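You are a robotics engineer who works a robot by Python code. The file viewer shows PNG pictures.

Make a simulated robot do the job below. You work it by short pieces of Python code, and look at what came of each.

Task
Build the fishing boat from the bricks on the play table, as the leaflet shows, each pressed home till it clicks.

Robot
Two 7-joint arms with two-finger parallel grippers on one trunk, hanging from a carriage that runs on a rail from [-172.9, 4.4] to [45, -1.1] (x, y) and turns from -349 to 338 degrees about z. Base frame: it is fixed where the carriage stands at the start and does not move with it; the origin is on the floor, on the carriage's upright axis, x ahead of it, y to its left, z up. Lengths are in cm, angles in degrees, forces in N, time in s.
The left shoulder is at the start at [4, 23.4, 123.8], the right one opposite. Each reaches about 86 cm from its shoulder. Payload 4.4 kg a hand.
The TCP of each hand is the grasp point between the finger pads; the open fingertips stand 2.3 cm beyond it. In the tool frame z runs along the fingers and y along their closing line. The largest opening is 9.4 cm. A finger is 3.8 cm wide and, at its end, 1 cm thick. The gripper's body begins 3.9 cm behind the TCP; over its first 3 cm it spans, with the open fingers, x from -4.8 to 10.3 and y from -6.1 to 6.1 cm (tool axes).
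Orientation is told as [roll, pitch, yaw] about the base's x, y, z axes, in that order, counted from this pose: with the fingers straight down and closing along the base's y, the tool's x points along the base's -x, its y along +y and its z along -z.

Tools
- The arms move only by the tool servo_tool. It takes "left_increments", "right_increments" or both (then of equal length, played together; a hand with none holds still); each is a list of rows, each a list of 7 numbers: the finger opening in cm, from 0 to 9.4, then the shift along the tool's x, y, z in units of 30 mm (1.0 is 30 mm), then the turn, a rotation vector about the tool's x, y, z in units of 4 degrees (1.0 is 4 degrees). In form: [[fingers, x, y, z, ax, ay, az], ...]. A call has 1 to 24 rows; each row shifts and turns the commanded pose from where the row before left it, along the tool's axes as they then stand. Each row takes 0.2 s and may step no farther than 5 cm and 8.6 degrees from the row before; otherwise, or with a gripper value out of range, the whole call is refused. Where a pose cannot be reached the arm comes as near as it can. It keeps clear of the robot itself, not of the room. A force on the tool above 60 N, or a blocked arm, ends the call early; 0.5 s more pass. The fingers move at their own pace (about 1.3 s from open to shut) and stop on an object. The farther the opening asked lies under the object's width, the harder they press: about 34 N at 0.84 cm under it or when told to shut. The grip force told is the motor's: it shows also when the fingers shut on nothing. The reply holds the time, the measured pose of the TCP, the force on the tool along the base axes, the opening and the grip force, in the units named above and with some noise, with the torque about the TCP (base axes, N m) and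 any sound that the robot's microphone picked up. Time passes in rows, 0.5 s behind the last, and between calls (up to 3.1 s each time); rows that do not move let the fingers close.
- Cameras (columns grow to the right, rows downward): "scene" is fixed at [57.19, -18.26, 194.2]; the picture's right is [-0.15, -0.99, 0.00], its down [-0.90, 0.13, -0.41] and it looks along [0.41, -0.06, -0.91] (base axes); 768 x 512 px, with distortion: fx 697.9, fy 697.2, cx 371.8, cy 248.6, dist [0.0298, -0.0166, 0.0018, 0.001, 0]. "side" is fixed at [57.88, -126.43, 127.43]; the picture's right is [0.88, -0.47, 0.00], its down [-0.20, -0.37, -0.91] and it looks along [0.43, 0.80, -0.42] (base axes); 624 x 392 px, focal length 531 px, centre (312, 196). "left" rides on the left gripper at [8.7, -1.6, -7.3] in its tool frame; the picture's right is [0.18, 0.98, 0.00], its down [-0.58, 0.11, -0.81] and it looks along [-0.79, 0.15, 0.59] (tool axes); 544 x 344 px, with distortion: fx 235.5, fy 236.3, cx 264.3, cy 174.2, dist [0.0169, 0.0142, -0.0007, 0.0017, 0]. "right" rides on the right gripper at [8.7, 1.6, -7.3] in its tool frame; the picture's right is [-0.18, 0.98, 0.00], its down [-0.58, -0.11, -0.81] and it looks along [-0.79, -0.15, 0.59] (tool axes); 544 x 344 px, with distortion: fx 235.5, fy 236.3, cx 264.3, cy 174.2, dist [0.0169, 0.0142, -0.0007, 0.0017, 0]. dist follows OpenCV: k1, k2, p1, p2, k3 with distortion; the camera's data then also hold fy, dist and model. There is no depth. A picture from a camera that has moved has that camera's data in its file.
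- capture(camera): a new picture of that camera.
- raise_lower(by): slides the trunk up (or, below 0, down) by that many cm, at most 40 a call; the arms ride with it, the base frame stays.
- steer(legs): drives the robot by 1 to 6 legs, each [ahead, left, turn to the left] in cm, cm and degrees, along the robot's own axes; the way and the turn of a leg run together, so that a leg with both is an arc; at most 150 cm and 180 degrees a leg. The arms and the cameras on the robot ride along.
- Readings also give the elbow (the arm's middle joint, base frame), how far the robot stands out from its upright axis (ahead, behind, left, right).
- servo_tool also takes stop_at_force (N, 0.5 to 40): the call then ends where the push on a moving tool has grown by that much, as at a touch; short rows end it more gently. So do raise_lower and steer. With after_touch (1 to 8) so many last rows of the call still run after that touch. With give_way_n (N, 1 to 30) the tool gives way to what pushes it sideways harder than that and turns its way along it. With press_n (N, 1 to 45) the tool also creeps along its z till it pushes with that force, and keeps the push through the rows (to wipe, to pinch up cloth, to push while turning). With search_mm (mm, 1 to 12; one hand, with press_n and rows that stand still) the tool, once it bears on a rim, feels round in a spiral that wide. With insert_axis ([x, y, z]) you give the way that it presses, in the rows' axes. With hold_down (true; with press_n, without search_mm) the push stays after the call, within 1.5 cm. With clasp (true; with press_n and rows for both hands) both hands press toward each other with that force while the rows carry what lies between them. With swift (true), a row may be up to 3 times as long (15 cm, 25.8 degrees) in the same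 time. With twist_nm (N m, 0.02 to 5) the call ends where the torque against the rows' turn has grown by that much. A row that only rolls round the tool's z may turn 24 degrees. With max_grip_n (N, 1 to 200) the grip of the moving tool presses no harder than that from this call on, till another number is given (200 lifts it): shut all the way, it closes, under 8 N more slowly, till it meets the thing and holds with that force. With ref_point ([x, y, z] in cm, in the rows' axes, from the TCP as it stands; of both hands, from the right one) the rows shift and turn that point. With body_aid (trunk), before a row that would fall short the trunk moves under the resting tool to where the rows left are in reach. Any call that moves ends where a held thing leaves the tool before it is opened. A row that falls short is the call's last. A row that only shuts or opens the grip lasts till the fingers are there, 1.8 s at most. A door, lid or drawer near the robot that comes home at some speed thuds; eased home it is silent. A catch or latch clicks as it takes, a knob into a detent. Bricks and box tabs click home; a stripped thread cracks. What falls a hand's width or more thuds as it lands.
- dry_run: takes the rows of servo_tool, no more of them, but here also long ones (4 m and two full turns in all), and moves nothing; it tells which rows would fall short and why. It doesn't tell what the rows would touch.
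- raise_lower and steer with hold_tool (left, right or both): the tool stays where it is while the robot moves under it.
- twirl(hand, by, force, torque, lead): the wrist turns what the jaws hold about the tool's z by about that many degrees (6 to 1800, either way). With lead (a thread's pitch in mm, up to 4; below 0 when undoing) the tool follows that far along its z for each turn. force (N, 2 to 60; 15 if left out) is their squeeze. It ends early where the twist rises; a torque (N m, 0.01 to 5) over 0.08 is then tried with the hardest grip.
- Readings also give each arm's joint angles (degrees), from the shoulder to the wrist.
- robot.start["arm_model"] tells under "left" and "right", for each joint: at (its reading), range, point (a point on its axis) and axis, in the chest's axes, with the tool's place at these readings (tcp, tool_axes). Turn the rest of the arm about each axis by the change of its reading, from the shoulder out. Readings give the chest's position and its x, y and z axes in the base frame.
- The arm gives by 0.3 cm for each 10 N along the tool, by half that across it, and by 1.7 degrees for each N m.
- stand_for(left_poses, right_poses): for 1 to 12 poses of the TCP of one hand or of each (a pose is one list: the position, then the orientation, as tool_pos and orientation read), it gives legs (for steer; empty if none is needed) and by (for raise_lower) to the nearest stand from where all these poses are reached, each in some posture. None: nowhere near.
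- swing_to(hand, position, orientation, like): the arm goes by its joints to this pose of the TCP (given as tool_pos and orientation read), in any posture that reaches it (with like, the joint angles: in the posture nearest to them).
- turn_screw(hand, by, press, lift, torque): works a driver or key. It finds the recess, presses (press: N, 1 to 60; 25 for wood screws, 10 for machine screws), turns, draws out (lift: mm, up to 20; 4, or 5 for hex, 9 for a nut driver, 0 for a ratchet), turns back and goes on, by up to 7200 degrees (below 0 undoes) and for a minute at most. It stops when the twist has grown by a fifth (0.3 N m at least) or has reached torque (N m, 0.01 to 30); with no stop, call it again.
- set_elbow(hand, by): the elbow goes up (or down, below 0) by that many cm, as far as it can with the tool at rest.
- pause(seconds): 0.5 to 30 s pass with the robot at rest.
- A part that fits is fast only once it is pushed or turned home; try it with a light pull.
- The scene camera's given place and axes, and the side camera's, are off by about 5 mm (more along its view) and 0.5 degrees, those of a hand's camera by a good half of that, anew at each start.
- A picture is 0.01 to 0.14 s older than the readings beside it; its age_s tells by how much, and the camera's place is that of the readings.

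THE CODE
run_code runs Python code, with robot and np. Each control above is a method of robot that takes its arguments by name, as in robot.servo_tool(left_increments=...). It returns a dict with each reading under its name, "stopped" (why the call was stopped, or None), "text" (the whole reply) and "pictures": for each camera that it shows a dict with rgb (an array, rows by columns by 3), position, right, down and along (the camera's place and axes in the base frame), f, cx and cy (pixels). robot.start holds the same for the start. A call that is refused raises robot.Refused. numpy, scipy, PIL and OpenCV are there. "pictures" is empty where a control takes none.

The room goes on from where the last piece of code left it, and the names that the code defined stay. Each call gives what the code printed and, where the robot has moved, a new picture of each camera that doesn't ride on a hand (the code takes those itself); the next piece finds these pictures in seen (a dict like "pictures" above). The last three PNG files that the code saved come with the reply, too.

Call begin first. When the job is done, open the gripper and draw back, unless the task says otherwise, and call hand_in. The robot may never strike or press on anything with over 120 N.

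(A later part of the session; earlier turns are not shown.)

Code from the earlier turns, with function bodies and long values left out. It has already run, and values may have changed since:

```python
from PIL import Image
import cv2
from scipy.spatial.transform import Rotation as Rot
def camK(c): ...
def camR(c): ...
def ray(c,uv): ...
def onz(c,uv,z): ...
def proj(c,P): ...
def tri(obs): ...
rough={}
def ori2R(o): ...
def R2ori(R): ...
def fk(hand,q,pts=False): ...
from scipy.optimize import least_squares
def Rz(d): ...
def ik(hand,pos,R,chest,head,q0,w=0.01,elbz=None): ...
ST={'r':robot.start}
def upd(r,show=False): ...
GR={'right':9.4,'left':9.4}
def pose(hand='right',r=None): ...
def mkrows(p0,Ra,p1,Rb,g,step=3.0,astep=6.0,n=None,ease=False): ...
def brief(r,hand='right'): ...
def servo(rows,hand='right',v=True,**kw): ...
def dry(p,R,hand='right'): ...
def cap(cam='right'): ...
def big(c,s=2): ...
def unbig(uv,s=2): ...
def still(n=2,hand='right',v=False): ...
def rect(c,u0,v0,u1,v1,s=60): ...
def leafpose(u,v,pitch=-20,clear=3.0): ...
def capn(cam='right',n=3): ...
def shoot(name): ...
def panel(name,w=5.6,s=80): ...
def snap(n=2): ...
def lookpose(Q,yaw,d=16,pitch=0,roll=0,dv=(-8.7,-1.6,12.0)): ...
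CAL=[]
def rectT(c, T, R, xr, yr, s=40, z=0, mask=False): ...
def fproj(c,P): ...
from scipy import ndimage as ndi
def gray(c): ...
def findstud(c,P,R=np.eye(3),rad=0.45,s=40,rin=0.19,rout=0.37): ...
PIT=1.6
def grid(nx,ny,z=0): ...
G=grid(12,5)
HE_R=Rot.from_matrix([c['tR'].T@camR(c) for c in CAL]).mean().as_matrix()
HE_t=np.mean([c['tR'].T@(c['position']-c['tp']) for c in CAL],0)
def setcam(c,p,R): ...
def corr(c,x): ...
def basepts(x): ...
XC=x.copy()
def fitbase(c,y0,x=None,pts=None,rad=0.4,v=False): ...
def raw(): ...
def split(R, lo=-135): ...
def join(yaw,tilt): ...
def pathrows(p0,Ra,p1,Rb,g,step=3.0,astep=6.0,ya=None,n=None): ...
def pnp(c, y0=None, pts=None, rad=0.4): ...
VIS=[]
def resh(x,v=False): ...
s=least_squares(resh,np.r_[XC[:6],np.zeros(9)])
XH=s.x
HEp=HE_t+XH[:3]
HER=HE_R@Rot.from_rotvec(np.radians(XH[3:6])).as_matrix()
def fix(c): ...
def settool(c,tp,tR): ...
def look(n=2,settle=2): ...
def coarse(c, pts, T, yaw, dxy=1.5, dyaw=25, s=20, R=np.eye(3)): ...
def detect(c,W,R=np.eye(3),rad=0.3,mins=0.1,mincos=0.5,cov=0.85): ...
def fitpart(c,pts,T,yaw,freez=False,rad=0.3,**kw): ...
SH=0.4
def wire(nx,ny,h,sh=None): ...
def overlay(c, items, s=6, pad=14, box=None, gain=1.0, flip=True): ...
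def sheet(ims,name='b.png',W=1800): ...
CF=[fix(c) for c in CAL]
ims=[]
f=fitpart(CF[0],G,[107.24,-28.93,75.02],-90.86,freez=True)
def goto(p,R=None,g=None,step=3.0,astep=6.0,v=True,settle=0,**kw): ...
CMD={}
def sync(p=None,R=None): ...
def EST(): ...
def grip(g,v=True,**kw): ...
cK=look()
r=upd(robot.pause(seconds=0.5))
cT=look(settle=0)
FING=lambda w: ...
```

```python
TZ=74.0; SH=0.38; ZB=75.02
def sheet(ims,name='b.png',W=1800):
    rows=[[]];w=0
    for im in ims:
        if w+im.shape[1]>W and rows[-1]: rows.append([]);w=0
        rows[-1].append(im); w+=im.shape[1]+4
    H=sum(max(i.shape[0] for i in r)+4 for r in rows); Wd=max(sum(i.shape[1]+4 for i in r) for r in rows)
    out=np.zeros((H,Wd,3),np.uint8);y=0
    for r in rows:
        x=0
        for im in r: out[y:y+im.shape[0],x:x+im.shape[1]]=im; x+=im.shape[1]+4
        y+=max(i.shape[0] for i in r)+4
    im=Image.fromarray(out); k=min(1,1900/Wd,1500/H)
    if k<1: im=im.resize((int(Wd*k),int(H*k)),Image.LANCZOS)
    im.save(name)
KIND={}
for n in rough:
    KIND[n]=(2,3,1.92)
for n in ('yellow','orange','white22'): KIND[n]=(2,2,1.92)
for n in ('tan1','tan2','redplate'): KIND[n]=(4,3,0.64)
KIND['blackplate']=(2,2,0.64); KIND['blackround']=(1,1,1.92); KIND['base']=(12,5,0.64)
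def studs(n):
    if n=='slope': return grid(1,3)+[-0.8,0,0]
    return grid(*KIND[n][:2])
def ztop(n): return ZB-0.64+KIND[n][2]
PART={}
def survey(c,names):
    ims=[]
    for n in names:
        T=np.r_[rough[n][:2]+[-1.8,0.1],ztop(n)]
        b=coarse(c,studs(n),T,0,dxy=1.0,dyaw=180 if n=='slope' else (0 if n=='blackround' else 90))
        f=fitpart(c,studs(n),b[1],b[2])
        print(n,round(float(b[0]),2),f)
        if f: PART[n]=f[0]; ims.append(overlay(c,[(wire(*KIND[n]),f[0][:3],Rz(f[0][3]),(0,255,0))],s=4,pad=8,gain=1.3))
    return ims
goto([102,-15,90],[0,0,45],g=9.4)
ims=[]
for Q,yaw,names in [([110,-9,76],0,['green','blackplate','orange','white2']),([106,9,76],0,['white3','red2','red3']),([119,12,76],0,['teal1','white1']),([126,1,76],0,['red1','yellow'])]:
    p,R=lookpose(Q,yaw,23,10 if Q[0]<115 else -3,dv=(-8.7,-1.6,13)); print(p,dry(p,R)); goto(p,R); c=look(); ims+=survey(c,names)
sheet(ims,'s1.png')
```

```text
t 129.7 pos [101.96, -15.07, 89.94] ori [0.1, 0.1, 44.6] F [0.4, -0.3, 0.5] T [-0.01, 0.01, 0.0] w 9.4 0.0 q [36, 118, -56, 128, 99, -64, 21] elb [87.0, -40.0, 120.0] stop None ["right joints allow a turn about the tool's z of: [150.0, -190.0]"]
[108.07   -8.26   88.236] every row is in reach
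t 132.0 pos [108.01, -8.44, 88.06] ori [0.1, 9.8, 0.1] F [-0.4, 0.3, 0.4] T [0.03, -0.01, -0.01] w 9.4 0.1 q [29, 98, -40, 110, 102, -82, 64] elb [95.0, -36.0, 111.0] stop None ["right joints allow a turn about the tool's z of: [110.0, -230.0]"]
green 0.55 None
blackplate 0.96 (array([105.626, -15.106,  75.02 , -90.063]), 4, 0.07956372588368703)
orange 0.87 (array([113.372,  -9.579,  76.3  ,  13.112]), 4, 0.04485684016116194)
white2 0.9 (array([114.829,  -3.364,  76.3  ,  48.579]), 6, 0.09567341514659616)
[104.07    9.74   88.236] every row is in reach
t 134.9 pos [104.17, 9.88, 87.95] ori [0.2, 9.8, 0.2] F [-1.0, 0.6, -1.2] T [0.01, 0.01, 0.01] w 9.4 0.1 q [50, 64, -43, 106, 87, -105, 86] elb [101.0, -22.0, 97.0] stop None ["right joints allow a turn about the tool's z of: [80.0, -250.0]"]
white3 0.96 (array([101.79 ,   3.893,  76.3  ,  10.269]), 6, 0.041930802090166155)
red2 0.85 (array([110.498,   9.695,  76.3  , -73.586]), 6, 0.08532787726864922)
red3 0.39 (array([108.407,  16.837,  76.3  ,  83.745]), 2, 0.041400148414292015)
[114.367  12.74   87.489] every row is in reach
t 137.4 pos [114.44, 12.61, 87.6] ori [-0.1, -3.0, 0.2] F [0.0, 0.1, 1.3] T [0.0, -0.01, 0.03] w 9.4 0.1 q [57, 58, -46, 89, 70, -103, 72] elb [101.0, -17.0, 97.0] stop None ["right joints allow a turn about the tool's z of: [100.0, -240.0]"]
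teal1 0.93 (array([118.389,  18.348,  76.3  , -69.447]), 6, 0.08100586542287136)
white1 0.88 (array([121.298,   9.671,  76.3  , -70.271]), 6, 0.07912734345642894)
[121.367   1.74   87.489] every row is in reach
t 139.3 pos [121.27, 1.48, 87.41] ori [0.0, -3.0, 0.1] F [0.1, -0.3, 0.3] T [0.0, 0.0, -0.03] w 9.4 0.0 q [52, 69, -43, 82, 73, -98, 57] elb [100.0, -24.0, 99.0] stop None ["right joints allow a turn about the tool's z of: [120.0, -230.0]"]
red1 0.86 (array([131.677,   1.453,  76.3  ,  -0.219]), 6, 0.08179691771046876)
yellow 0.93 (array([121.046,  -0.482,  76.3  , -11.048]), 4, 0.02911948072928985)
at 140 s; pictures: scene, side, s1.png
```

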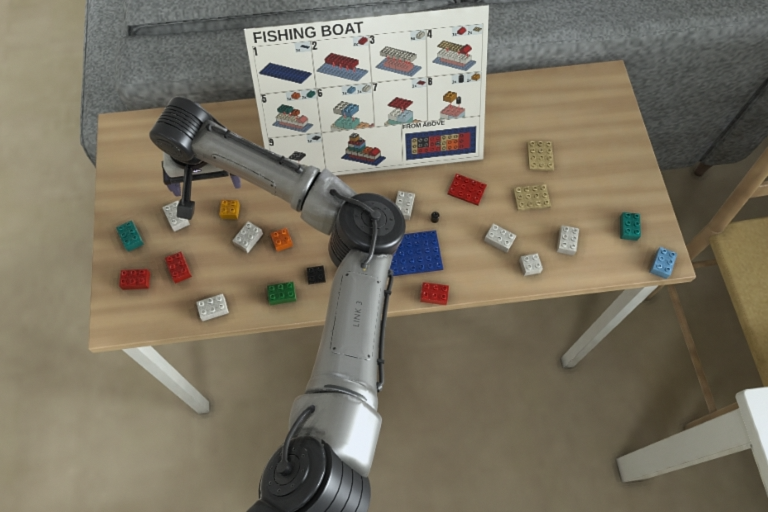

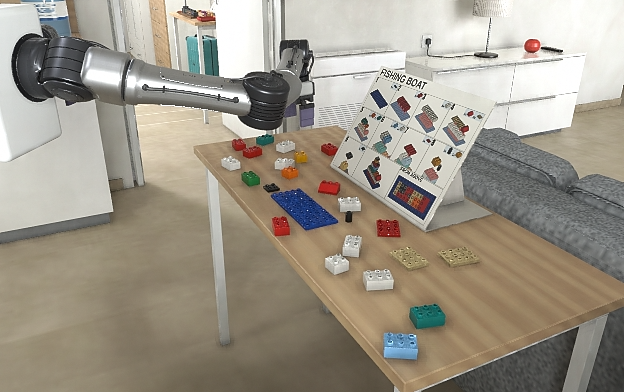

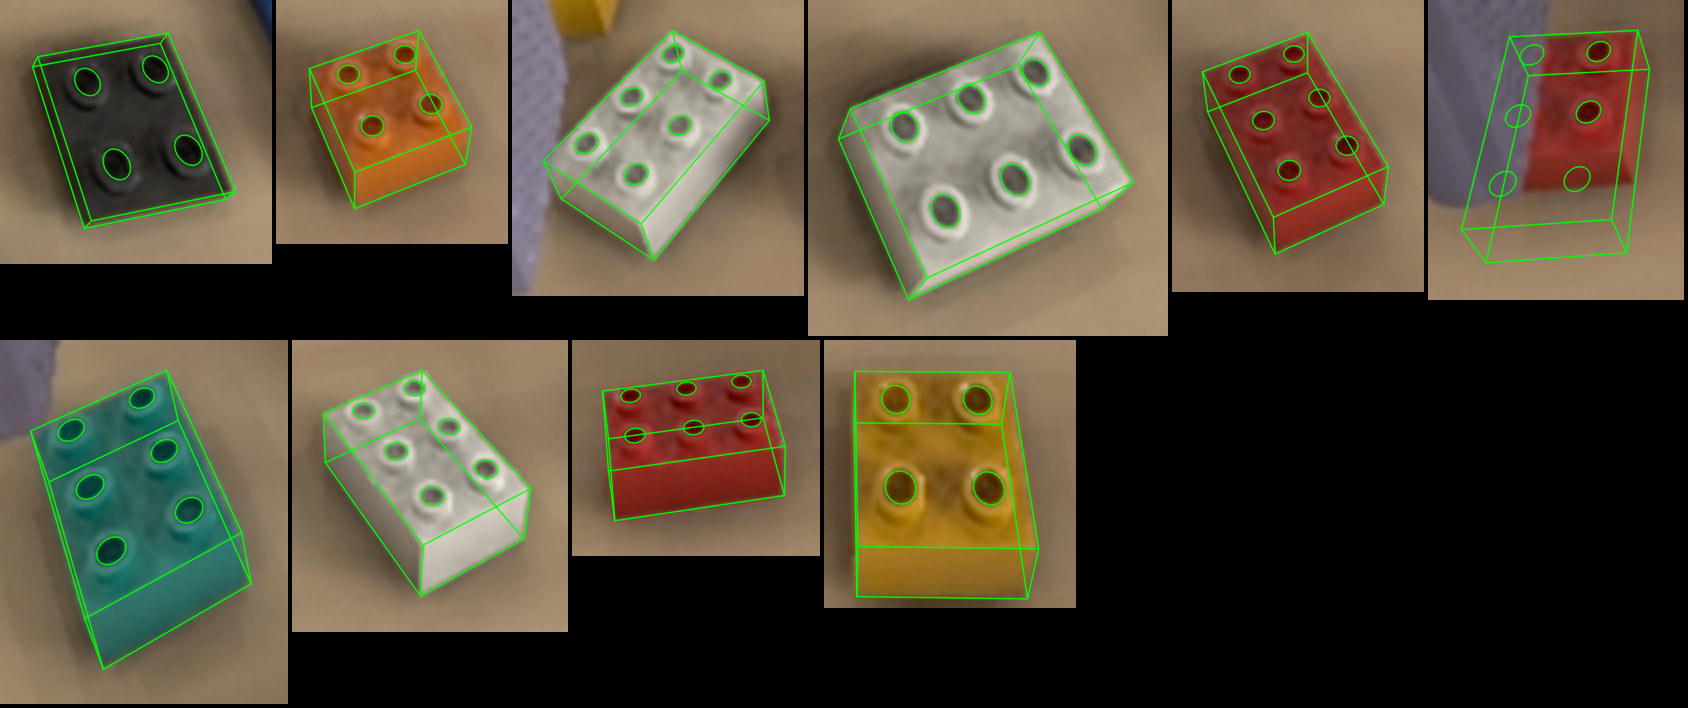

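```python
PART['red3']=np.array([109.2,17.5,76.3,-3.])
PART['red4']=np.array([98.4,-35.87,76.3,73.77-90]); PART['white4']=np.array([116.98,-33.4,76.3,-20.9+90]); PART['redplate']=np.array([118.93,-46.13,75.02,58.2])
RP=np.diag([1.,-1,-1])   # part axes in the tool frame
def graspPose(y,n,xoff,tip):
    # y: part pose (centre of stud tops, yaw of part X = tool x); xoff: part centre along tool x; tip: fingertip height over the part's underside
    R=Rz(y[3])@RP
    p=np.r_[y[:2],y[2]-SH-KIND[n][2]+tip+2.3]-R[:,0]*xoff
    return p,R
def setyaw(n,toolyaw):
    y=PART[n]; per=90 if KIND[n][0]==KIND[n][1] else 180
    if n=='slope': per=360
    y[3]+=per*np.round((toolyaw+180-y[3])/per); return y
def seepart(n,c,co=False,freez=True):
    y=PART[n]
    if co:
        b=coarse(c,studs(n),y[:3],y[3],dxy=0.7,dyaw=0 if n=='blackround' else 12); y=np.r_[b[1],b[2]]
    f=fitpart(c,studs(n),y[:3],y[3],freez=freez and len(studs(n))>=4)
    print('  see',n,f)
    if f: PART[n]=f[0]
    return f
def ov(c,n,y=None,s=5,fing=True,**kw):
    y=PART[n] if y is None else y
    it=[(wire(*KIND[n]),y[:3],Rz(y[3]),(0,255,0))]
    return overlay(c,it,s=s,gain=1.3,**kw)
def hover(n,toolyaw,xoff=-0.5,tip=0.7,up=4.0,open_=None):
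    y=setyaw(n,toolyaw); g=KIND[n][1]*PIT+2.0 if open_ is None else open_
    p,R=graspPose(y,n,xoff,tip)
    goto(p+[0,0,up],R,g=g)
    c=look(); sync(c['TP'],c['TR']); seepart(n,c,co=True); return c
y=setyaw('red1',0); p,R=graspPose(y,'red1',-0.5,0.7); print(p,R2ori(R),dry(p,R))
r=upd(robot.raise_lower(by=-4,hold_tool='right')); brief(r); sync(); print(dry(p,R))
r=upd(robot.set_elbow(hand='right',by=8)); brief(r); sync()
c=hover('red1',0)
sheet([ov(c,'red1',pad=60,s=4)],'s1.png')
```

```text
[131.177   1.455  77.   ] [ 0.     0.    -0.219] every row is in reach
t 141.0 pos [121.24, 1.53, 87.45] ori [0.0, -3.0, 0.1] F [0.3, 0.7, 0.5] T [-0.01, 0.02, 0.02] w 9.4 0.0 q [57, 69, -43, 82, 74, -102, 57] elb [101.0, -24.0, 96.0] stop None 
every row is in reach
t 143.1 pos [121.24, 1.51, 87.38] ori [0.0, -3.0, 0.1] F [-0.9, 0.4, -1.3] T [-0.03, 0.03, 0.01] w 9.4 0.1 q [92, 74, -92, 82, 88, -88, 59] elb [101.0, -25.0, 104.0] stop None 
t 144.4 pos [131.2, 1.3, 81.02] ori [0.2, 0.1, -0.4] F [0.4, 0.1, 0.3] T [0.03, 0.02, 0.0] w 6.82 0.2 q [84, 58, -91, 42, 92, -84, 35] elb [103.0, -14.0, 101.0] stop None ["right joints allow a turn about the tool's z of: [130.0, -200.0]"]
  see red1 (array([131.604,   1.471,  76.384, 179.796]), 6, 0.06851658271301592)
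at 145 s; pictures: scene, side, s1.png
```

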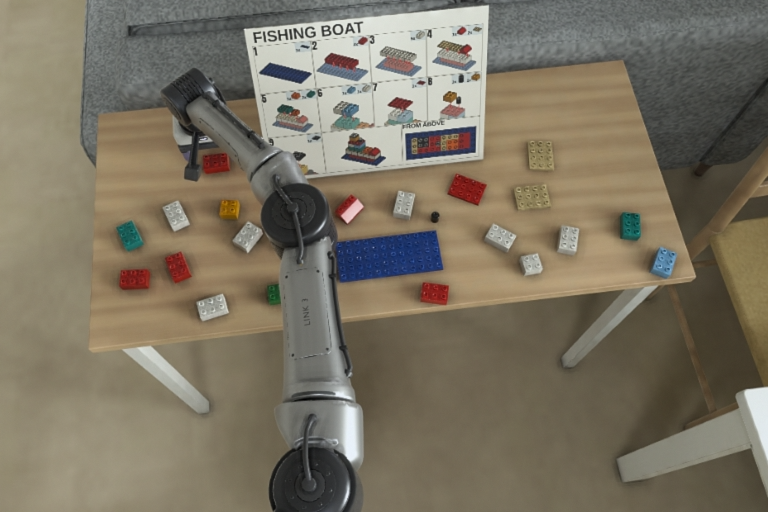

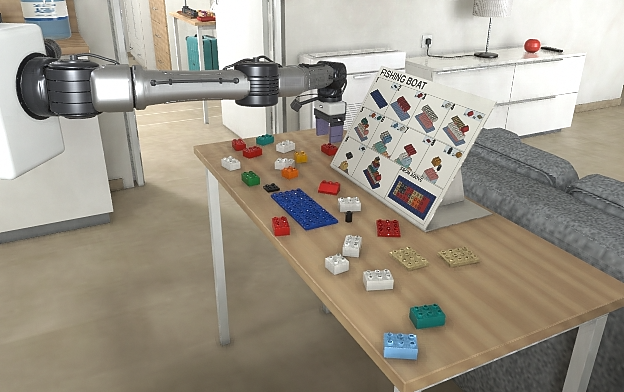

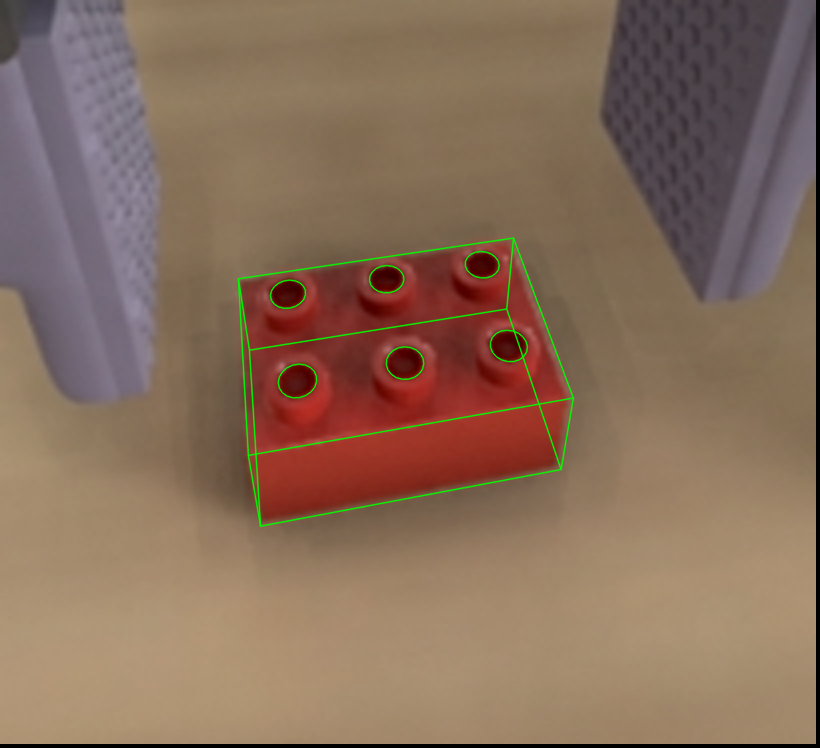

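```python
HELD={}
def inhand(c,n=None,t0=None,R0_=None,prior=0.5,v=True,rad=0.35):
    n=HELD['n'] if n is None else n; t=HELD['t'] if t0 is None else t0; Rp=HELD['R'] if R0_ is None else R0_
    ct=settool(c,np.zeros(3),np.eye(3)); pts=studs(n); y=np.zeros(6)
    def mk(y): return t+y[:3],Rot.from_rotvec(np.radians(y[3:])).as_matrix()@Rp
    for it in range(2):
        T,R=mk(y); o=detect(ct,pts@R.T+T,R,rad=rad if it==0 else 0.2,mins=0.08,mincos=0.4,cov=0.8)
        if len(o)<min(3,len(pts)): print('  inhand: few studs',len(o)); return None
        def r2(y):
            T,R=mk(y)
            return np.r_[(fproj(ct,pts[[q[0] for q in o]]@R.T+T)-np.array([q[1] for q in o])).ravel(),y[3:]*0.08/prior,y[:3]*0.08/0.5]
        s=least_squares(r2,y,loss='soft_l1',f_scale=0.3); y=s.x
    T,R=mk(y)
    if v: print('  inhand',n,'t',T,'rot',np.degrees(Rot.from_matrix(R@RP).as_rotvec()),'n',len(o),'rms',round(float(np.sqrt(np.mean(s.fun[:-6]**2))),3))
    return T,R
def ovh(c,s=5,pad=25):
    ct=settool(c,np.zeros(3),np.eye(3))
    return overlay(ct,[(wire(*KIND[HELD['n']]),HELD['t'],HELD['R'],(0,255,0))],s=s,pad=pad,gain=1.3)
def take(n,xoff=-0.5,tip=0.7,lift=4.0,tol=0.07,**kw):
    p,R=graspPose(PART[n],n,xoff,tip); w=KIND[n][1]*PIT
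    goto(p+[0,0,0.25],R,step=1.5,v=False)
    for i in range(3):
        c=look(); sync(c['TP'],c['TR']); seepart(n,c)
        p,R=graspPose(PART[n],n,xoff,tip); e=p-c['TP']; print('  err',e)
        if np.abs(e).max()<tol*1.5 and i>0: break
        goto(p,R,g=w+0.8,v=False)
    HELD.update(n=n,t=c['TR'].T@(PART[n][:3]-c['TP']),R=c['TR'].T@Rz(PART[n][3])); print('  before',HELD['t'],np.degrees(Rot.from_matrix(HELD['R']@RP).as_rotvec()))
    r=grip(0,**kw)
    p0,Ra=EST(); goto(p0+[0,0,lift],Ra,step=1.0)
    c2=look(); sync(c2['TP'],c2['TR']); f=inhand(c2,prior=1.0)
    if f: HELD['t'],HELD['R']=f
    return c,c2
c1,c2=take('red1')
sheet([ov(c1,'red1',pad=40,s=4),ovh(c2,4,40)],'s1.png')
```

```text
see red1 (array([131.707,   1.533,  76.28 , 180.167]), 6, 0.17011224402310643)
  err [ 0.19  -0.18  -0.264]
  see red1 (array([131.741,   1.515,  76.318, 180.596]), 6, 0.2768292216484845)
  err [ 0.006 -0.024 -0.108]
  see red1 (array([131.689,   1.488,  76.3  , 180.298]), 6, 0.31091449908762686)
  err [0.001 0.002 0.003]
  before [-0.501  0.001  0.698] [0.065 0.055 0.048]
t 150.4 pos [131.19, 1.43, 77.06] ori [0.1, -0.1, 0.7] F [0.9, -0.3, -0.4] T [0.01, 0.03, 0.02] w 4.64 33.6 q [79, 56, -90, 39, 93, -80, 33] elb [103.0, -13.0, 98.0] stop None ["right joints allow a turn about the tool's z of: [140.0, -200.0]"]
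t 151.7 pos [131.42, 1.18, 81.09] ori [0.1, -0.1, 0.7] F [0.4, -0.1, -0.5] T [-0.01, -0.01, -0.01] w 4.64 33.5 q [85, 58, -93, 41, 94, -83, 33] elb [103.0, -14.0, 101.0] stop None ["right joints allow a turn about the tool's z of: [140.0, -200.0]"]
  inhand red1 t [-0.606  0.011  0.78 ] rot [-0.424 -2.934 -1.21 ] n 6 rms 0.144
at 152 s; pictures: scene, side, s1.png
```

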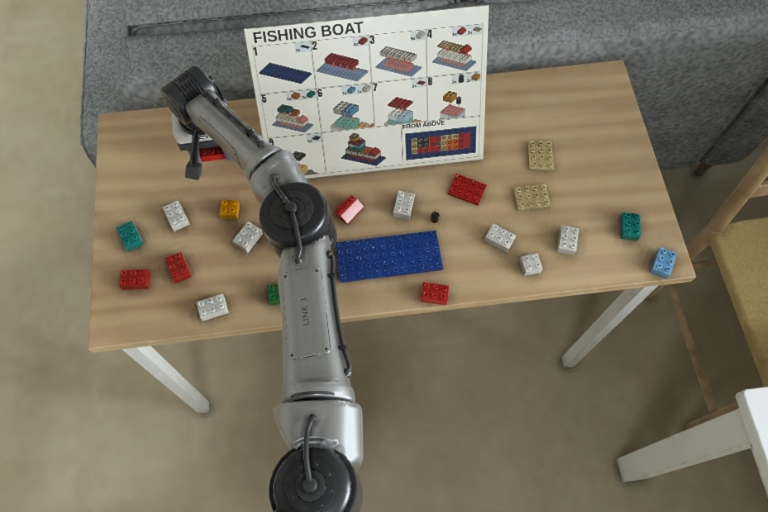

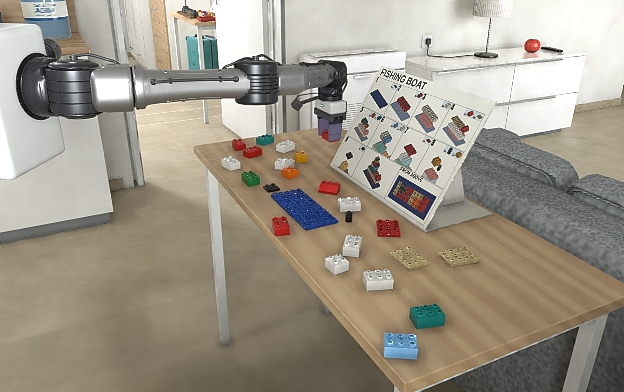

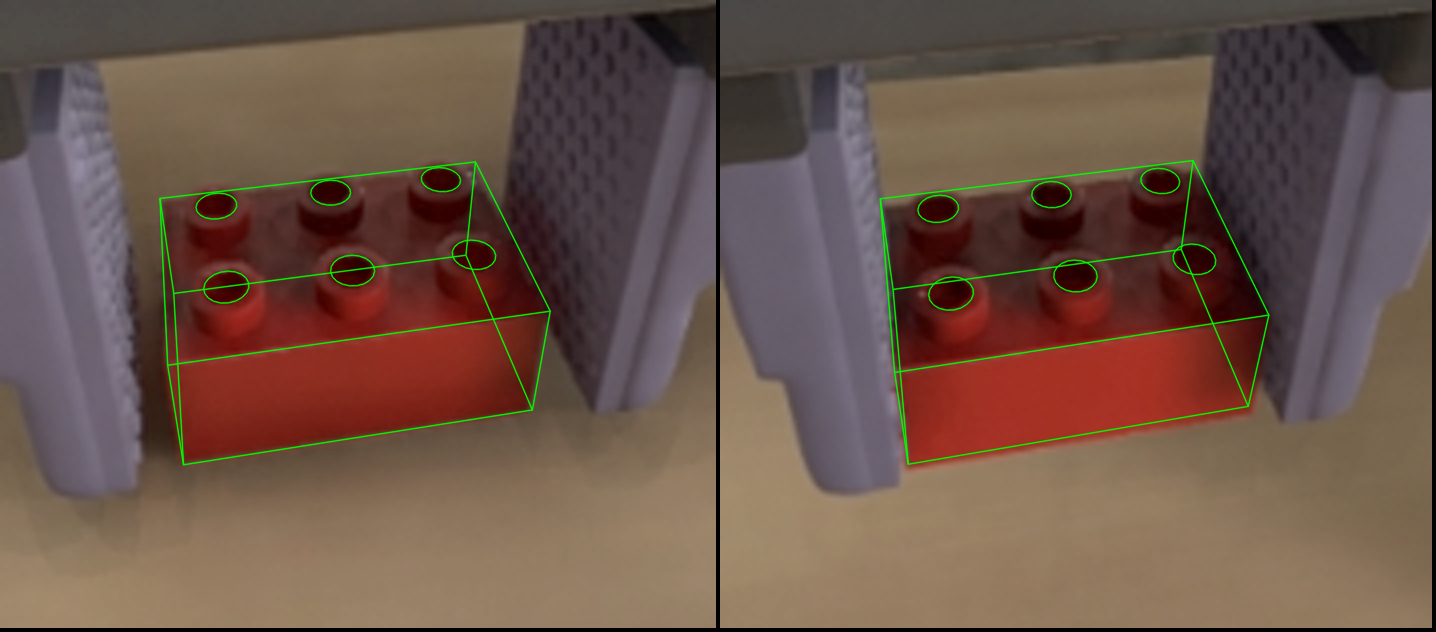

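```python
def gray(c):
    if 'g2' not in c:
        a=c['rgb'].astype(np.float32); c['g2']=np.log(a+14).mean(2).astype(np.float32)
    return c['g2']
def findedge(c,A,B,ng=3,rad=3.5):
    # returns [(s, pixel, normal, strength)] for ng pieces of the segment A-B
    out=[]; img=c['rgb'].astype(np.float32)
    for k in range(ng):
        s=(k+np.linspace(0.05,0.95,12))/ng; P=A+s[:,None]*(B-A); uv=fproj(c,P)
        d=uv[-1]-uv[0]; nrm=np.array([-d[1],d[0]])/np.linalg.norm(d)
        o=np.arange(-rad-1.5,rad+1.51,0.1); m=(uv[:,None,:]+o[None,:,None]*nrm).astype(np.float32)
        if m.min()<1 or m[...,0].max()>img.shape[1]-2 or m[...,1].max()>img.shape[0]-2: continue
        pr=cv2.remap(img,m[...,0],m[...,1],cv2.INTER_LINEAR).mean(0)
        g=np.linalg.norm(ndi.gaussian_filter1d(pr,6,axis=0,order=1,mode='nearest'),axis=1)*10
        g[:15]=0;g[-15:]=0; i=g.argmax()
        if i<=16 or i>=len(o)-17: continue
        sm=s.mean(); out.append((sm,fproj(c,A+sm*(B-A))[0]+o[i]*nrm,nrm,float(g[i]),float(o[i])))
    return out
def frontedge(n):
    nx,ny,h=KIND[n]; a,b=nx*PIT/2-0.01,ny*PIT/2-0.45
    return np.array([a,-b,-SH-h]),np.array([a,b,-SH-h])
def inhand(c,pp=0.7,v=True,rad=0.3,useedge=True,pxz=0.3):
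    n=HELD['n']; t=HELD['t']; rv0=np.degrees(Rot.from_matrix(HELD['R']@RP).as_rotvec())
    ct=settool(c,np.zeros(3),np.eye(3)); pts=studs(n); y=np.r_[t,rv0]; A,B=frontedge(n)
    def mk(y): return y[:3],Rot.from_rotvec(np.radians(y[3:])).as_matrix()@RP
    for it in range(2):
        T,R=mk(y); o=detect(ct,pts@R.T+T,R,rad=rad if it==0 else 0.2,mins=0.06,mincos=0.4,cov=0.8)
        E=[e for e in findedge(ct,R@A+T,R@B+T) if e[3]>5] if useedge and n!='blackround' else []
        if len(o)<min(2,len(pts)): print('  inhand: few studs',len(o)); return None
        def r2(y):
            T,R=mk(y)
            re=[(fproj(ct,R@(A+e[0]*(B-A))+T)[0]-e[1])@e[2]/0.3 for e in E]
            return np.r_[(fproj(ct,pts[[q[0] for q in o]]@R.T+T)-np.array([q[1] for q in o])).ravel()/0.2,re,y[3]/0.3,(y[4]-rv0[1])/pp,y[5]/0.3,y[1]/0.05,(y[[0,2]]-t[[0,2]])/pxz]
        s=least_squares(r2,y,loss='soft_l1',f_scale=1.5); y=s.x
    if v: print('  inhand',n,'t',y[:3],'rot',y[3:],'n',len(o),'rms px',round(float(0.2*np.sqrt(np.mean(s.fun[:2*len(o)]**2))),3),'edge',np.round(s.fun[2*len(o):2*len(o)+len(E)]*0.3,2))
    return mk(y)
HELD['t']=np.array([-0.5,0,0.7]); HELD['R']=RP.copy()
for c in (c1,c2):
    inhand(c); inhand(c,useedge=False); inhand(c,pp=5)
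for k,n in [(2,'white4'),(3,'white4'),(6,'red4'),(9,'red4')]:
    f=fitpart(CF[k],studs(n),PART[n][:3],PART[n][3],freez=True); y=f[0].copy()
    for flip in (0,180):
        R=Rz(y[3]+flip); A,B=frontedge(n)
        if (CF[k]['position']-y[:3])@R[:,0]>2: print(n,f,[(round(e[3]),round(e[4],2)) for e in findedge(CF[k],R@A+y[:3],R@B+y[:3])])
print(fitpart(CF[2],G,[107.24,-28.93,75.02],-90.86,freez=True),fitpart(CF[3],G,[107.24,-28.93,75.02],-90.86,freez=True))
```

```text
inhand red1 t [-0.48   0.012  0.678] rot [-0.092 -0.971  0.073] n 6 rms px 0.174 edge [-0.   -0.11 -0.21]
  inhand red1 t [-0.519  0.005  0.711] rot [-0.083 -1.355  0.039] n 6 rms px 0.138 edge []
  inhand red1 t [-0.473  0.013  0.672] rot [-0.1   -1.109  0.064] n 6 rms px 0.174 edge [-0.06 -0.17 -0.27]
  inhand red1 t [-0.472  0.04   0.671] rot [ 0.02  -0.987 -0.408] n 6 rms px 0.316 edge [-0.2  -0.2  -0.21]
  inhand red1 t [-0.577  0.019  0.761] rot [ 0.067 -1.953 -0.414] n 6 rms px 0.2 edge []
  inhand red1 t [-0.47   0.04   0.669] rot [ 0.011 -1.224 -0.415] n 6 rms px 0.308 edge [-0.22 -0.22 -0.33]
white4 (array([116.939, -33.415,  76.246,  69.123]), 6, 0.0432644105185111) [(61, -0.5), (57, -0.7), (72, -0.6)]
white4 (array([117.038, -33.383,  76.296,  69.019]), 5, 0.04714720917868596) [(53, -0.4), (56, -0.5), (65, -0.4)]
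red4 (array([ 98.437, -35.883,  76.359, -16.3  ]), 6, 0.09264984973516428) [(20, -0.1), (12, 3.3)]
red4 (array([ 98.378, -35.87 ,  76.321, -16.154]), 6, 0.04261010622740594) [(67, -1.1), (26, -0.3), (35, -0.0)]
(array([107.174, -28.948,  74.973, -90.837]), 49, 0.07008688753898201) (array([107.257, -28.921,  75.043, -90.88 ]), 55, 0.07788914871484086)
at 152 s; pictures: none, as the robot has not moved
```

```python
for sh in (0.34,0.38,0.42,0.46):
    SH=sh; out=[]
    for k,n in [(2,'white4'),(3,'white4'),(5,'white4')]:
        f=fitpart(CF[k],studs(n),PART[n][:3],PART[n][3],freez=True); y=f[0].copy()
        for flip in (0,180):
            R=Rz(y[3]+flip); A,B=frontedge(n)
            if (CF[k]['position']-y[:3])@R[:,0]>2:
                out.append((round(np.mean([e[4] for e in findedge(CF[k],R@A+y[:3],R@B+y[:3])]),2),round(np.mean([e[4] for e in findedge(CF[k],R@A+y[:3]+[0,0,1.92],R@B+y[:3]+[0,0,1.92],rad=2)]),2)))
    y=fitpart(CF[0],G,[107.24,-28.93,75.02],-90.86,freez=True)[0]; R=Rz(y[3])
    e=findedge(CF[0],R@[-8,-3.99,-SH-0.64]+y[:3],R@[8,-3.99,-SH-0.64]+y[:3],ng=4)
    print(sh,out,[round(q[4],2) for q in e]); inhand(c1); inhand(c2)
```

```text
numpy/_core/fromnumeric.py:3860: RuntimeWarning: Mean of empty slice.
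  return _methods._mean(a, axis=axis, dtype=dtype,
numpy/_core/_methods.py:144: RuntimeWarning: invalid value encountered in scalar divide
  ret = ret.dtype.type(ret / rcount)
0.34 [(np.float64(-0.3), np.float64(-0.77)), (np.float64(-0.03), np.float64(-0.43)), (np.float64(nan), np.float64(-1.6))] [-0.2, -0.2, -0.2, -0.2]
  inhand red1 t [-0.442  0.018  0.646] rot [-0.105 -0.606  0.077] n 6 rms px 0.228 edge [-0.12 -0.22 -0.33]
  inhand red1 t [-0.434  0.046  0.639] rot [ 0.013 -0.662 -0.385] n 6 rms px 0.379 edge [-0.31 -0.31 -0.32]
0.38 [(np.float64(-0.6), np.float64(-1.1)), (np.float64(-0.43), np.float64(-0.83)), (np.float64(nan), np.float64(nan))] [-0.5, -0.4, -0.5, -0.4]
  inhand red1 t [-0.48   0.012  0.678] rot [-0.092 -0.971  0.073] n 6 rms px 0.174 edge [-0.   -0.11 -0.21]
  inhand red1 t [-0.472  0.04   0.671] rot [ 0.02  -0.987 -0.408] n 6 rms px 0.316 edge [-0.2  -0.2  -0.21]
0.42 [(np.float64(-0.9), np.float64(-1.47)), (np.float64(-0.77), np.float64(-1.27)), (np.float64(nan), np.float64(nan))] [-0.7, -0.7, -0.7, -0.7]
  inhand red1 t [-0.515  0.006  0.707] rot [-0.087 -1.333  0.058] n 6 rms px 0.143 edge [ 0.09 -0.01 -0.12]
  inhand red1 t [-0.514  0.032  0.706] rot [ 0.033 -1.352 -0.411] n 6 rms px 0.256 edge [-0.1  -0.11 -0.12]
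0.46 [(np.float64(-1.23), np.float64(-1.75)), (np.float64(-1.13), np.float64(-1.7)), (np.float64(nan), np.float64(nan))] [-1.0, -0.9, -0.9, -0.9]
  inhand red1 t [-0.548  0.     0.735] rot [-0.079 -1.708  0.044] n 6 rms px 0.135 edge [ 0.19  0.09 -0.01]
  inhand red1 t [-0.555  0.024  0.742] rot [ 0.053 -1.727 -0.417] n 6 rms px 0.214 edge [-0.03 -0.04 -0.05]
at 152 s; pictures: none, as the robot has not moved
```

```python
SH=0.34
MP=np.array([107.22,-28.94,75.02,-90.86])   # model pose
def cell(i0,j0,n,lvl):
    nx,ny,h=KIND[n]; return np.array([(i0+(nx-1)/2-5.5)*PIT,(j0+(ny-1)/2-2)*PIT,lvl+h])
PLACED={'base':np.zeros(3)}
def boxof(n,T,top=0.0):
    nx,ny,h=KIND[n]; return T+[-nx*PIT/2,-ny*PIT/2,-SH-h],T+[nx*PIT/2,ny*PIT/2,top]
def hits(C,P,lo,hi):
    d=C-P
    with np.errstate(divide='ignore',invalid='ignore'):
        t0=(lo-P)/d; t1=(hi-P)/d
    a=np.nanmax(np.minimum(t0,t1),axis=1); b=np.nanmin(np.maximum(t0,t1),axis=1)
    return (b>np.maximum(a,0.0))&(a<1)
def visible(c,mp,held=True):
    Rm=Rz(mp[3]); C=Rm.T@(c['position']-mp[:3]); out=[]
    ring=np.array([[0,0,0.03],[.45,0,.03],[-.45,0,.03],[0,.45,.03],[0,-.45,.03]])
    for n,T in PLACED.items():
        for P in studs(n)+T:
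            Q=P+ring; ok=True
            for m,U in PLACED.items():
                if m!=n and hits(C,Q,*boxof(m,U)).any(): ok=False;break
            if not ok: continue
            Qt=(Q@Rm.T+mp[:3]-c['TP'])@c['TR']; w=c['w']/2
            bx=[([-2,w-0.05,-4],[2,w+1.6,2.35]),([-2,-w-1.6,-4],[2,-w+0.05,2.35]),([-4.8,-6.1,-9],[2.6,6.1,-3.6])]
            if held and HELD.get('n'):
                nx,ny,h=KIND[HELD['n']]; t=HELD['t']; bx.append((t+[-nx*.8-.05,-ny*.8-.05,0],t+[nx*.8+.05,ny*.8+.05,SH+h+.05]))
            if any(hits(HEp,Qt,np.array(lo),np.array(hi)).any() for lo,hi in bx): continue
            out.append(P)
    return np.array(out)
def seemodel(c,v=True,rad=0.4):
    global MP
    pts=visible(c,MP); f=fitpart(c,pts,MP[:3],MP[3],freez=True,rad=rad,mincos=0.55,mins=0.12) if len(pts)>=3 else None
    if v: print('  model',f,'of',len(pts))
    if f and f[1]>=4 and f[2]<0.5: MP=f[0]; return f
    print('  !! model not seen'); return None
def toolfor(Tm):
    # tool pose that puts the held part's stud-top centre at Tm (model frame), level
    Rm=Rz(MP[3]); R=Rm@HELD['R'].T
    return Rm@Tm+MP[:3]-R@HELD['t'],R
def heldin(c):
    Rm=Rz(MP[3]); return Rm.T@(c['TP']+c['TR']@HELD['t']-MP[:3]),np.degrees(Rot.from_matrix(Rm.T@c['TR']@HELD['R']).as_rotvec())
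def ovm(c,s=4,box=(120,0,440,210),tgt=None):
    Rm=Rz(MP[3]); t=np.linspace(0,2*np.pi,16); circ=np.c_[0.28*np.cos(t),0.28*np.sin(t),0*t]
    it=[([circ+P for P in visible(c,MP)],MP[:3],Rm,(255,255,0))]
    if HELD.get('n'): it.append((wire(*KIND[HELD['n']]),c['TP']+c['TR']@HELD['t'],c['TR']@HELD['R'],(0,255,0)))
    if tgt is not None: it.append((wire(*KIND[tgt[0]])[:12],MP[:3]+Rm@tgt[1],Rm,(0,255,255)))
    return overlay(c,it,s=s,box=box,gain=1.3)
def reinhand(c,pp=0.25,pxz=0.3):
    f=inhand(c,pp=pp,pxz=pxz)
    if f:
        HELD['t']=f[0]
    return f
def align(Tm,tol=0.04,n=4,hand=True):
    for i in range(n):
        c=look(); sync(c['TP'],c['TR']); seemodel(c)
        if hand and i==0: reinhand(c)
        T,a=heldin(c); e=T-Tm; print('  off',e,'ang',a)
        if (np.abs(e[:2]).max()<tol and abs(e[2])<0.1 and np.abs(a).max()<0.35) or i==n-1: break
        goto(*toolfor(Tm),step=0.7,v=False)
    return c
def carry(Tm,up=2.5,zsafe=None):
    p,R=toolfor(Tm+[0,0,up]); p0,Ra=EST()
    top=max(T[2] for T in PLACED.values())+MP[2]
    z=max(p[2],top+5.5,81.0) if zsafe is None else zsafe
    if p0[2]<z-0.3: goto([p0[0],p0[1],z],Ra,v=False)
    goto([p[0],p[1],z],R)
    if z>p[2]+0.1: goto(p,R,step=1.5,v=False)
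HELD['t']=np.array([-0.45,0.02,0.66]); HELD['R']=RP.copy()
TG=cell(2,1,'red1',0); print(TG)
goto([120,-8,84],[0,0,20])
carry(TG); c=align(TG+[0,0,0.8])
sheet([ovm(c,tgt=('red1',TG))],'s1.png')
```

```text
[-4.8   0.    1.92]
t 153.8 pos [119.91, -7.86, 84.0] ori [0.3, 0.2, 19.9] F [0.2, 0.5, -0.6] T [0.0, 0.0, -0.01] w 4.64 34.2 q [85, 86, -90, 88, 90, -86, 33] elb [98.0, -32.0, 102.0] stop None ["right joints allow a turn about the tool's z of: [140.0, -200.0]"]
t 156.8 pos [107.16, -24.38, 81.04] ori [0.0, -0.1, 88.9] F [0.8, 0.4, -0.7] T [-0.01, 0.01, -0.01] w 4.64 34.3 q [83, 117, -95, 114, 89, -78, -41] elb [83.0, -46.0, 104.0] stop None ["right joints allow a turn about the tool's z of: [210.0, -130.0]"]
  model (array([107.239, -28.925,  75.018, -90.765]), 15, 0.1321003864431217) of 45
  inhand red1 t [-0.42   0.062  0.652] rot [-0.081 -0.058  0.041] n 6 rms px 0.226 edge [-0.48 -0.37 -0.27]
  off [-0.185 -0.18   1.729] ang [-0.045  0.186 -0.463]
  model (array([107.303, -28.961,  75.005, -90.776]), 12, 0.17010797125689414) of 40
  off [ 0.018 -0.029  0.034] ang [-0.065  0.186  0.059]
at 159 s; pictures: scene, side, s1.png
```

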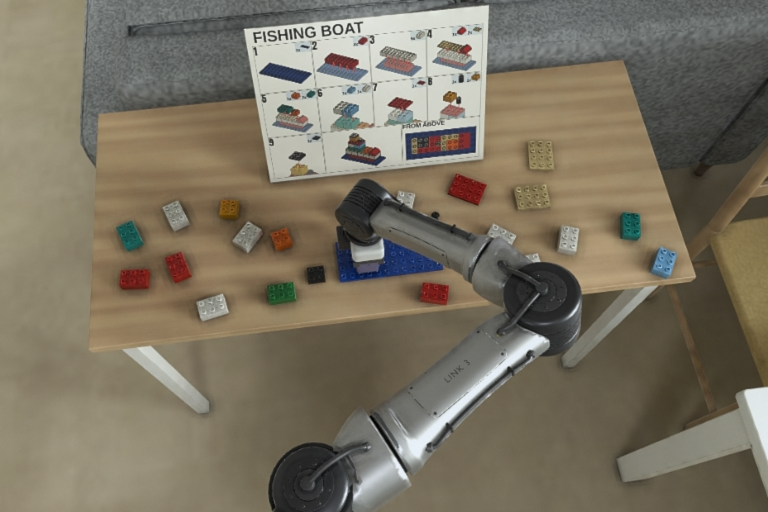

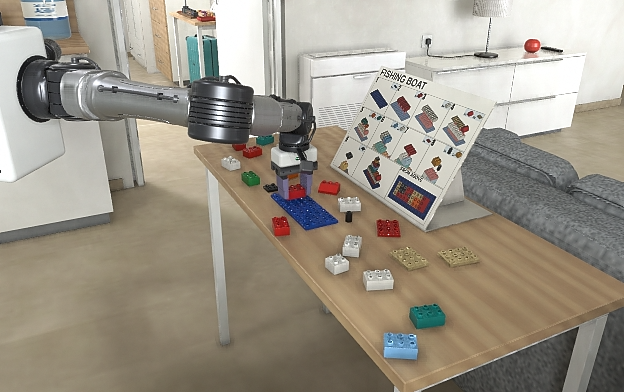

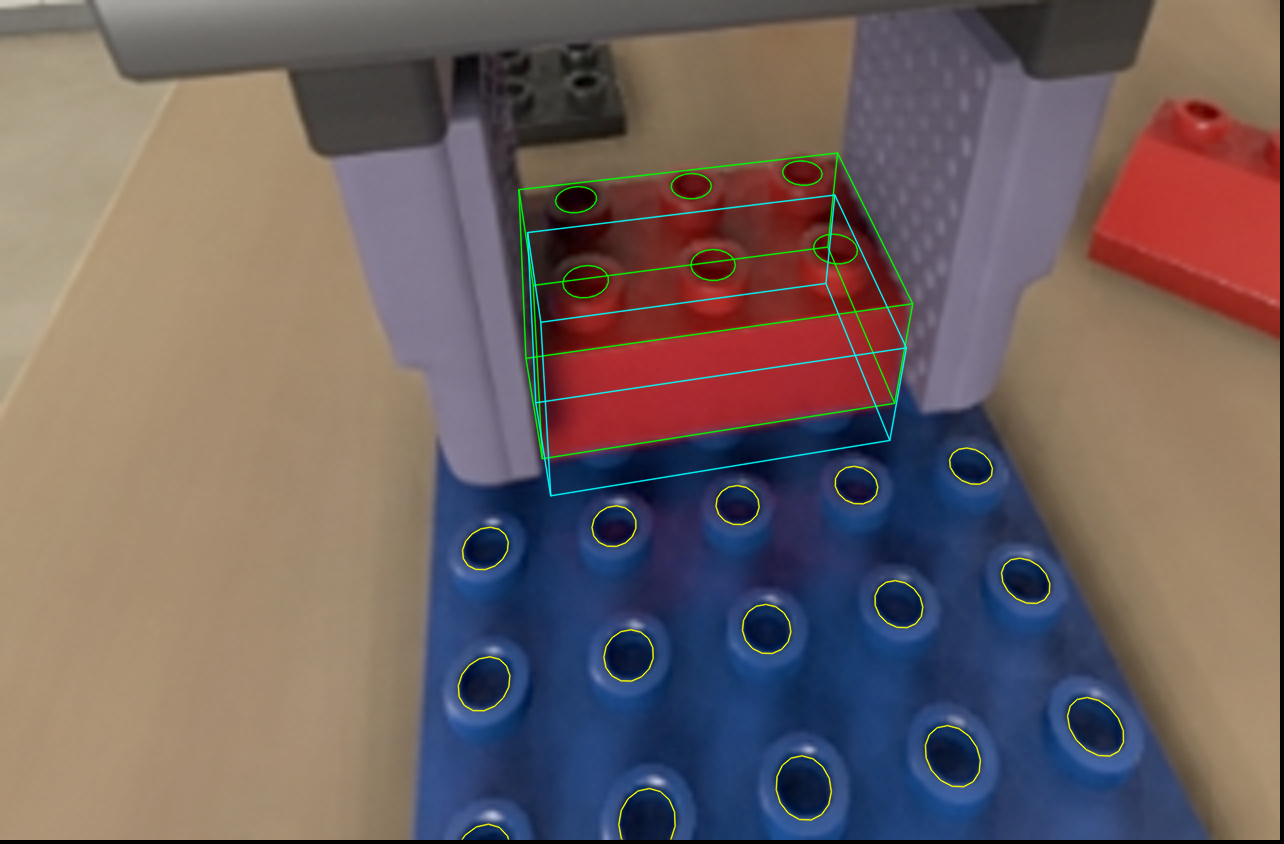

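```python
def brief(r,hand='right'):
    extra=[l for l in r['text'].split('\n') if not any(l.startswith(k) for k in ('time','left_','right_','trunk travel','robot x','stands out','chest ','right joints allow','stopped in'))]
    print('t',r['time'],'pos',r[hand+'_tool_pos'],r[hand+'_orientation'],'F',r.get(hand+'_mean force',r[hand+'_ft_force']),'T',r[hand+'_torque'],'w',r[hand+'_gripper_width'],r[hand+'_gripper_force'],'q',np.round(r[hand+'_joint angles']).astype(int).tolist(),'elbz',round(r[hand+'_elbow'][2]),('STOP '+r['stopped'][:110]) if r['stopped'] else '',extra if extra else '')
def down(d,f=5,step=0.08,**kw):
    n=int(np.ceil(d/step)); r=servo([[GR['right'],0,0,d/n/3,0,0,0]]*n,stop_at_force=f,**kw); sync(); return r
def check(Tm,hand=True):
    c=look(settle=0); sync(c['TP'],c['TR']); seemodel(c)
    if hand: reinhand(c)
    T,a=heldin(c); print('  off',T-Tm,'ang',a); return c
r=down(1.1,5)
c=check(TG)
sheet([ovm(c,tgt=('red1',TG))],'s1.png')
```

```text
t 161.9 pos [107.32, -24.63, 77.94] [0.2, -0.3, 89.3] F [0.1, -0.3, -0.7] T [-0.01, 0.01, 0.0] w 4.64 34.4 q [81, 116, -99, 112, 87, -72, -42] elbz 104 STOP stopped in row 10 (right hand): the force on the tool changed by as much as was asked; the commanded pose now  
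  model (array([107.212, -28.975,  75.069, -90.415]), 11, 0.1435119540566958) of 38
  inhand red1 t [-0.431  0.061  0.664] rot [-0.081 -0.063  0.058] n 6 rms px 0.224 edge [-0.51 -0.31 -0.21]
  off [-0.017  0.023  0.292] ang [-0.122  0.188 -0.328]
at 162 s; pictures: scene, side, s1.png
```

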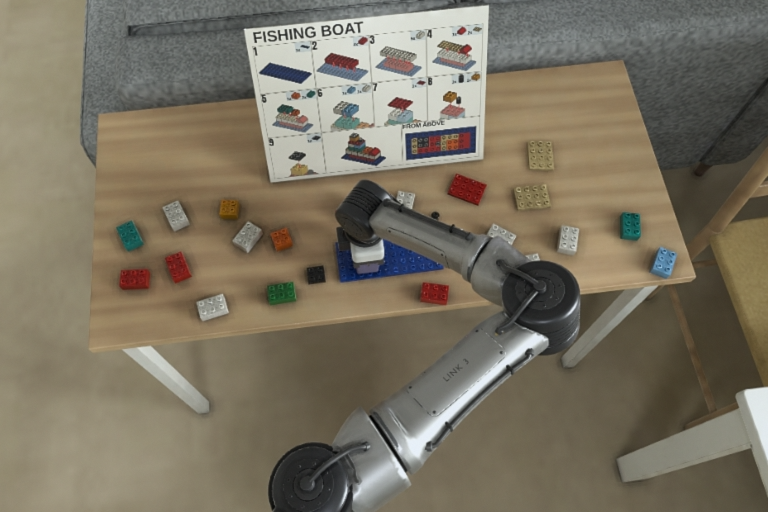

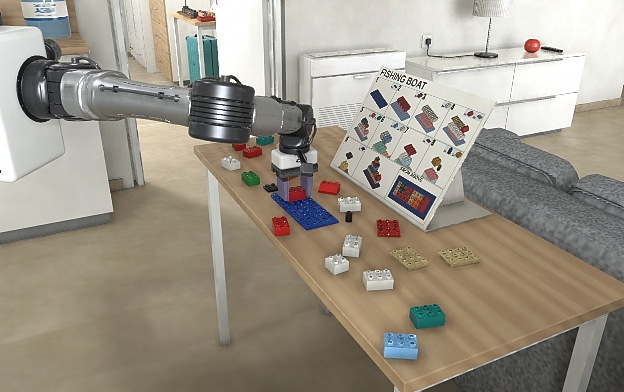

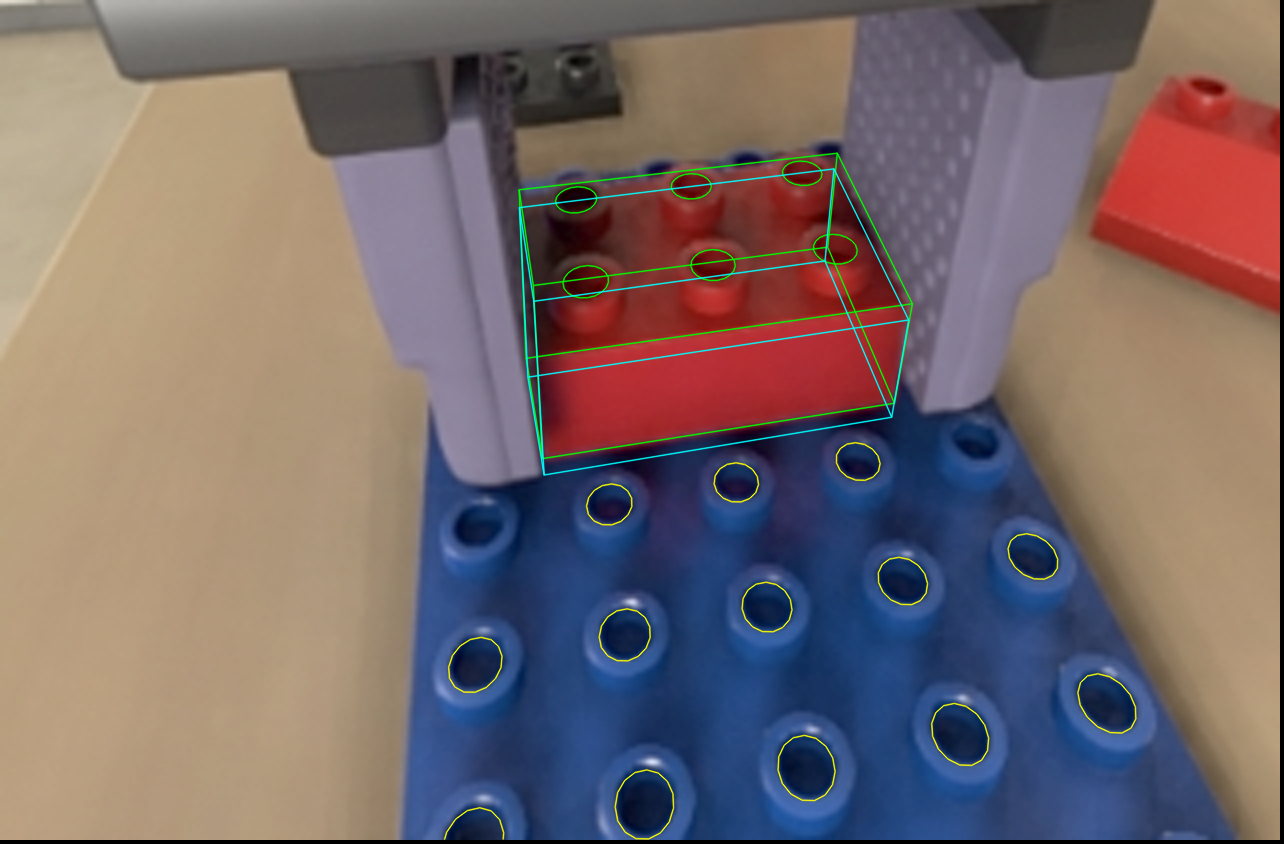

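```python
def press(f,n=8,**kw):
    r=servo([[GR['right'],0,0,0,0,0,0]]*n,press_n=f,**kw); sync(); return r
r=press(25); print(r['text'])
c=check(TG)
sheet([ovm(c,tgt=('red1',TG))],'s1.png')
```

```text
t 163.7 pos [107.44, -24.62, 77.7] [0.2, -0.2, 89.3] F [-4.45, 0.08, 19.75] T [0.06, 0.04, -0.06] w 4.64 33.6 q [81, 115, -100, 112, 87, -72, -42] elbz 104  ['heard: click']
time: 163.7
left_tool_pos: [62.86, 44.04, 85.32]
left_orientation: [0.0, 0.1, 50.9]
left_ft_force: [-0.5, -0.5, -0.4]
left_mean force: [0.01, 0.13, 0.07]
left_torque: [0.03, -0.02, -0.01]
left_gripper_width: 9.42
left_gripper_force: 0.1
left_joint angles: [61.2, 32.8, -54.8, 114.5, 74.0, -115.7, 70.5]
left_elbow: [33.75, 51.13, 88.1]
right_tool_pos: [107.44, -24.62, 77.7]
right_orientation: [0.2, -0.2, 89.3]
right_ft_force: [-5.1, -0.2, 24.3]
right_mean force: [-4.45, 0.08, 19.75]
right_torque: [0.06, 0.04, -0.06]
right_gripper_width: 4.64
right_gripper_force: 33.6
right_joint angles: [80.7, 115.4, -99.7, 112.2, 87.0, -71.8, -41.6]
right_elbow: [84.51, -45.17, 103.82]
right joints allow a turn about the tool's z of: [210.0, -130.0]
trunk travel left (down, up): [-16.2, 60.8]
robot x, y, heading: [44.69, -1.21, 50.6]
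stands out: [51.3, 16.3, 49.3, 69.8]
chest position: [44.66, -1.26, 102.45]
chest axes: [[0.6323, 0.7747, 0.0], [-0.7747, 0.6323, -0.001], [-0.0008, 0.0006, 1.0]]
heard: click
  model (array([107.303, -28.914,  75.075, -90.438]), 11, 0.18791871963269546) of 38
  inhand red1 t [-0.444  0.06   0.674] rot [-0.105 -0.083  0.009] n 6 rms px 0.191 edge [-0.41 -0.31 -0.11]
  off [-0.036  0.024 -0.033] ang [-0.099  0.082 -0.311]
at 164 s; pictures: scene, side, s1.png
```

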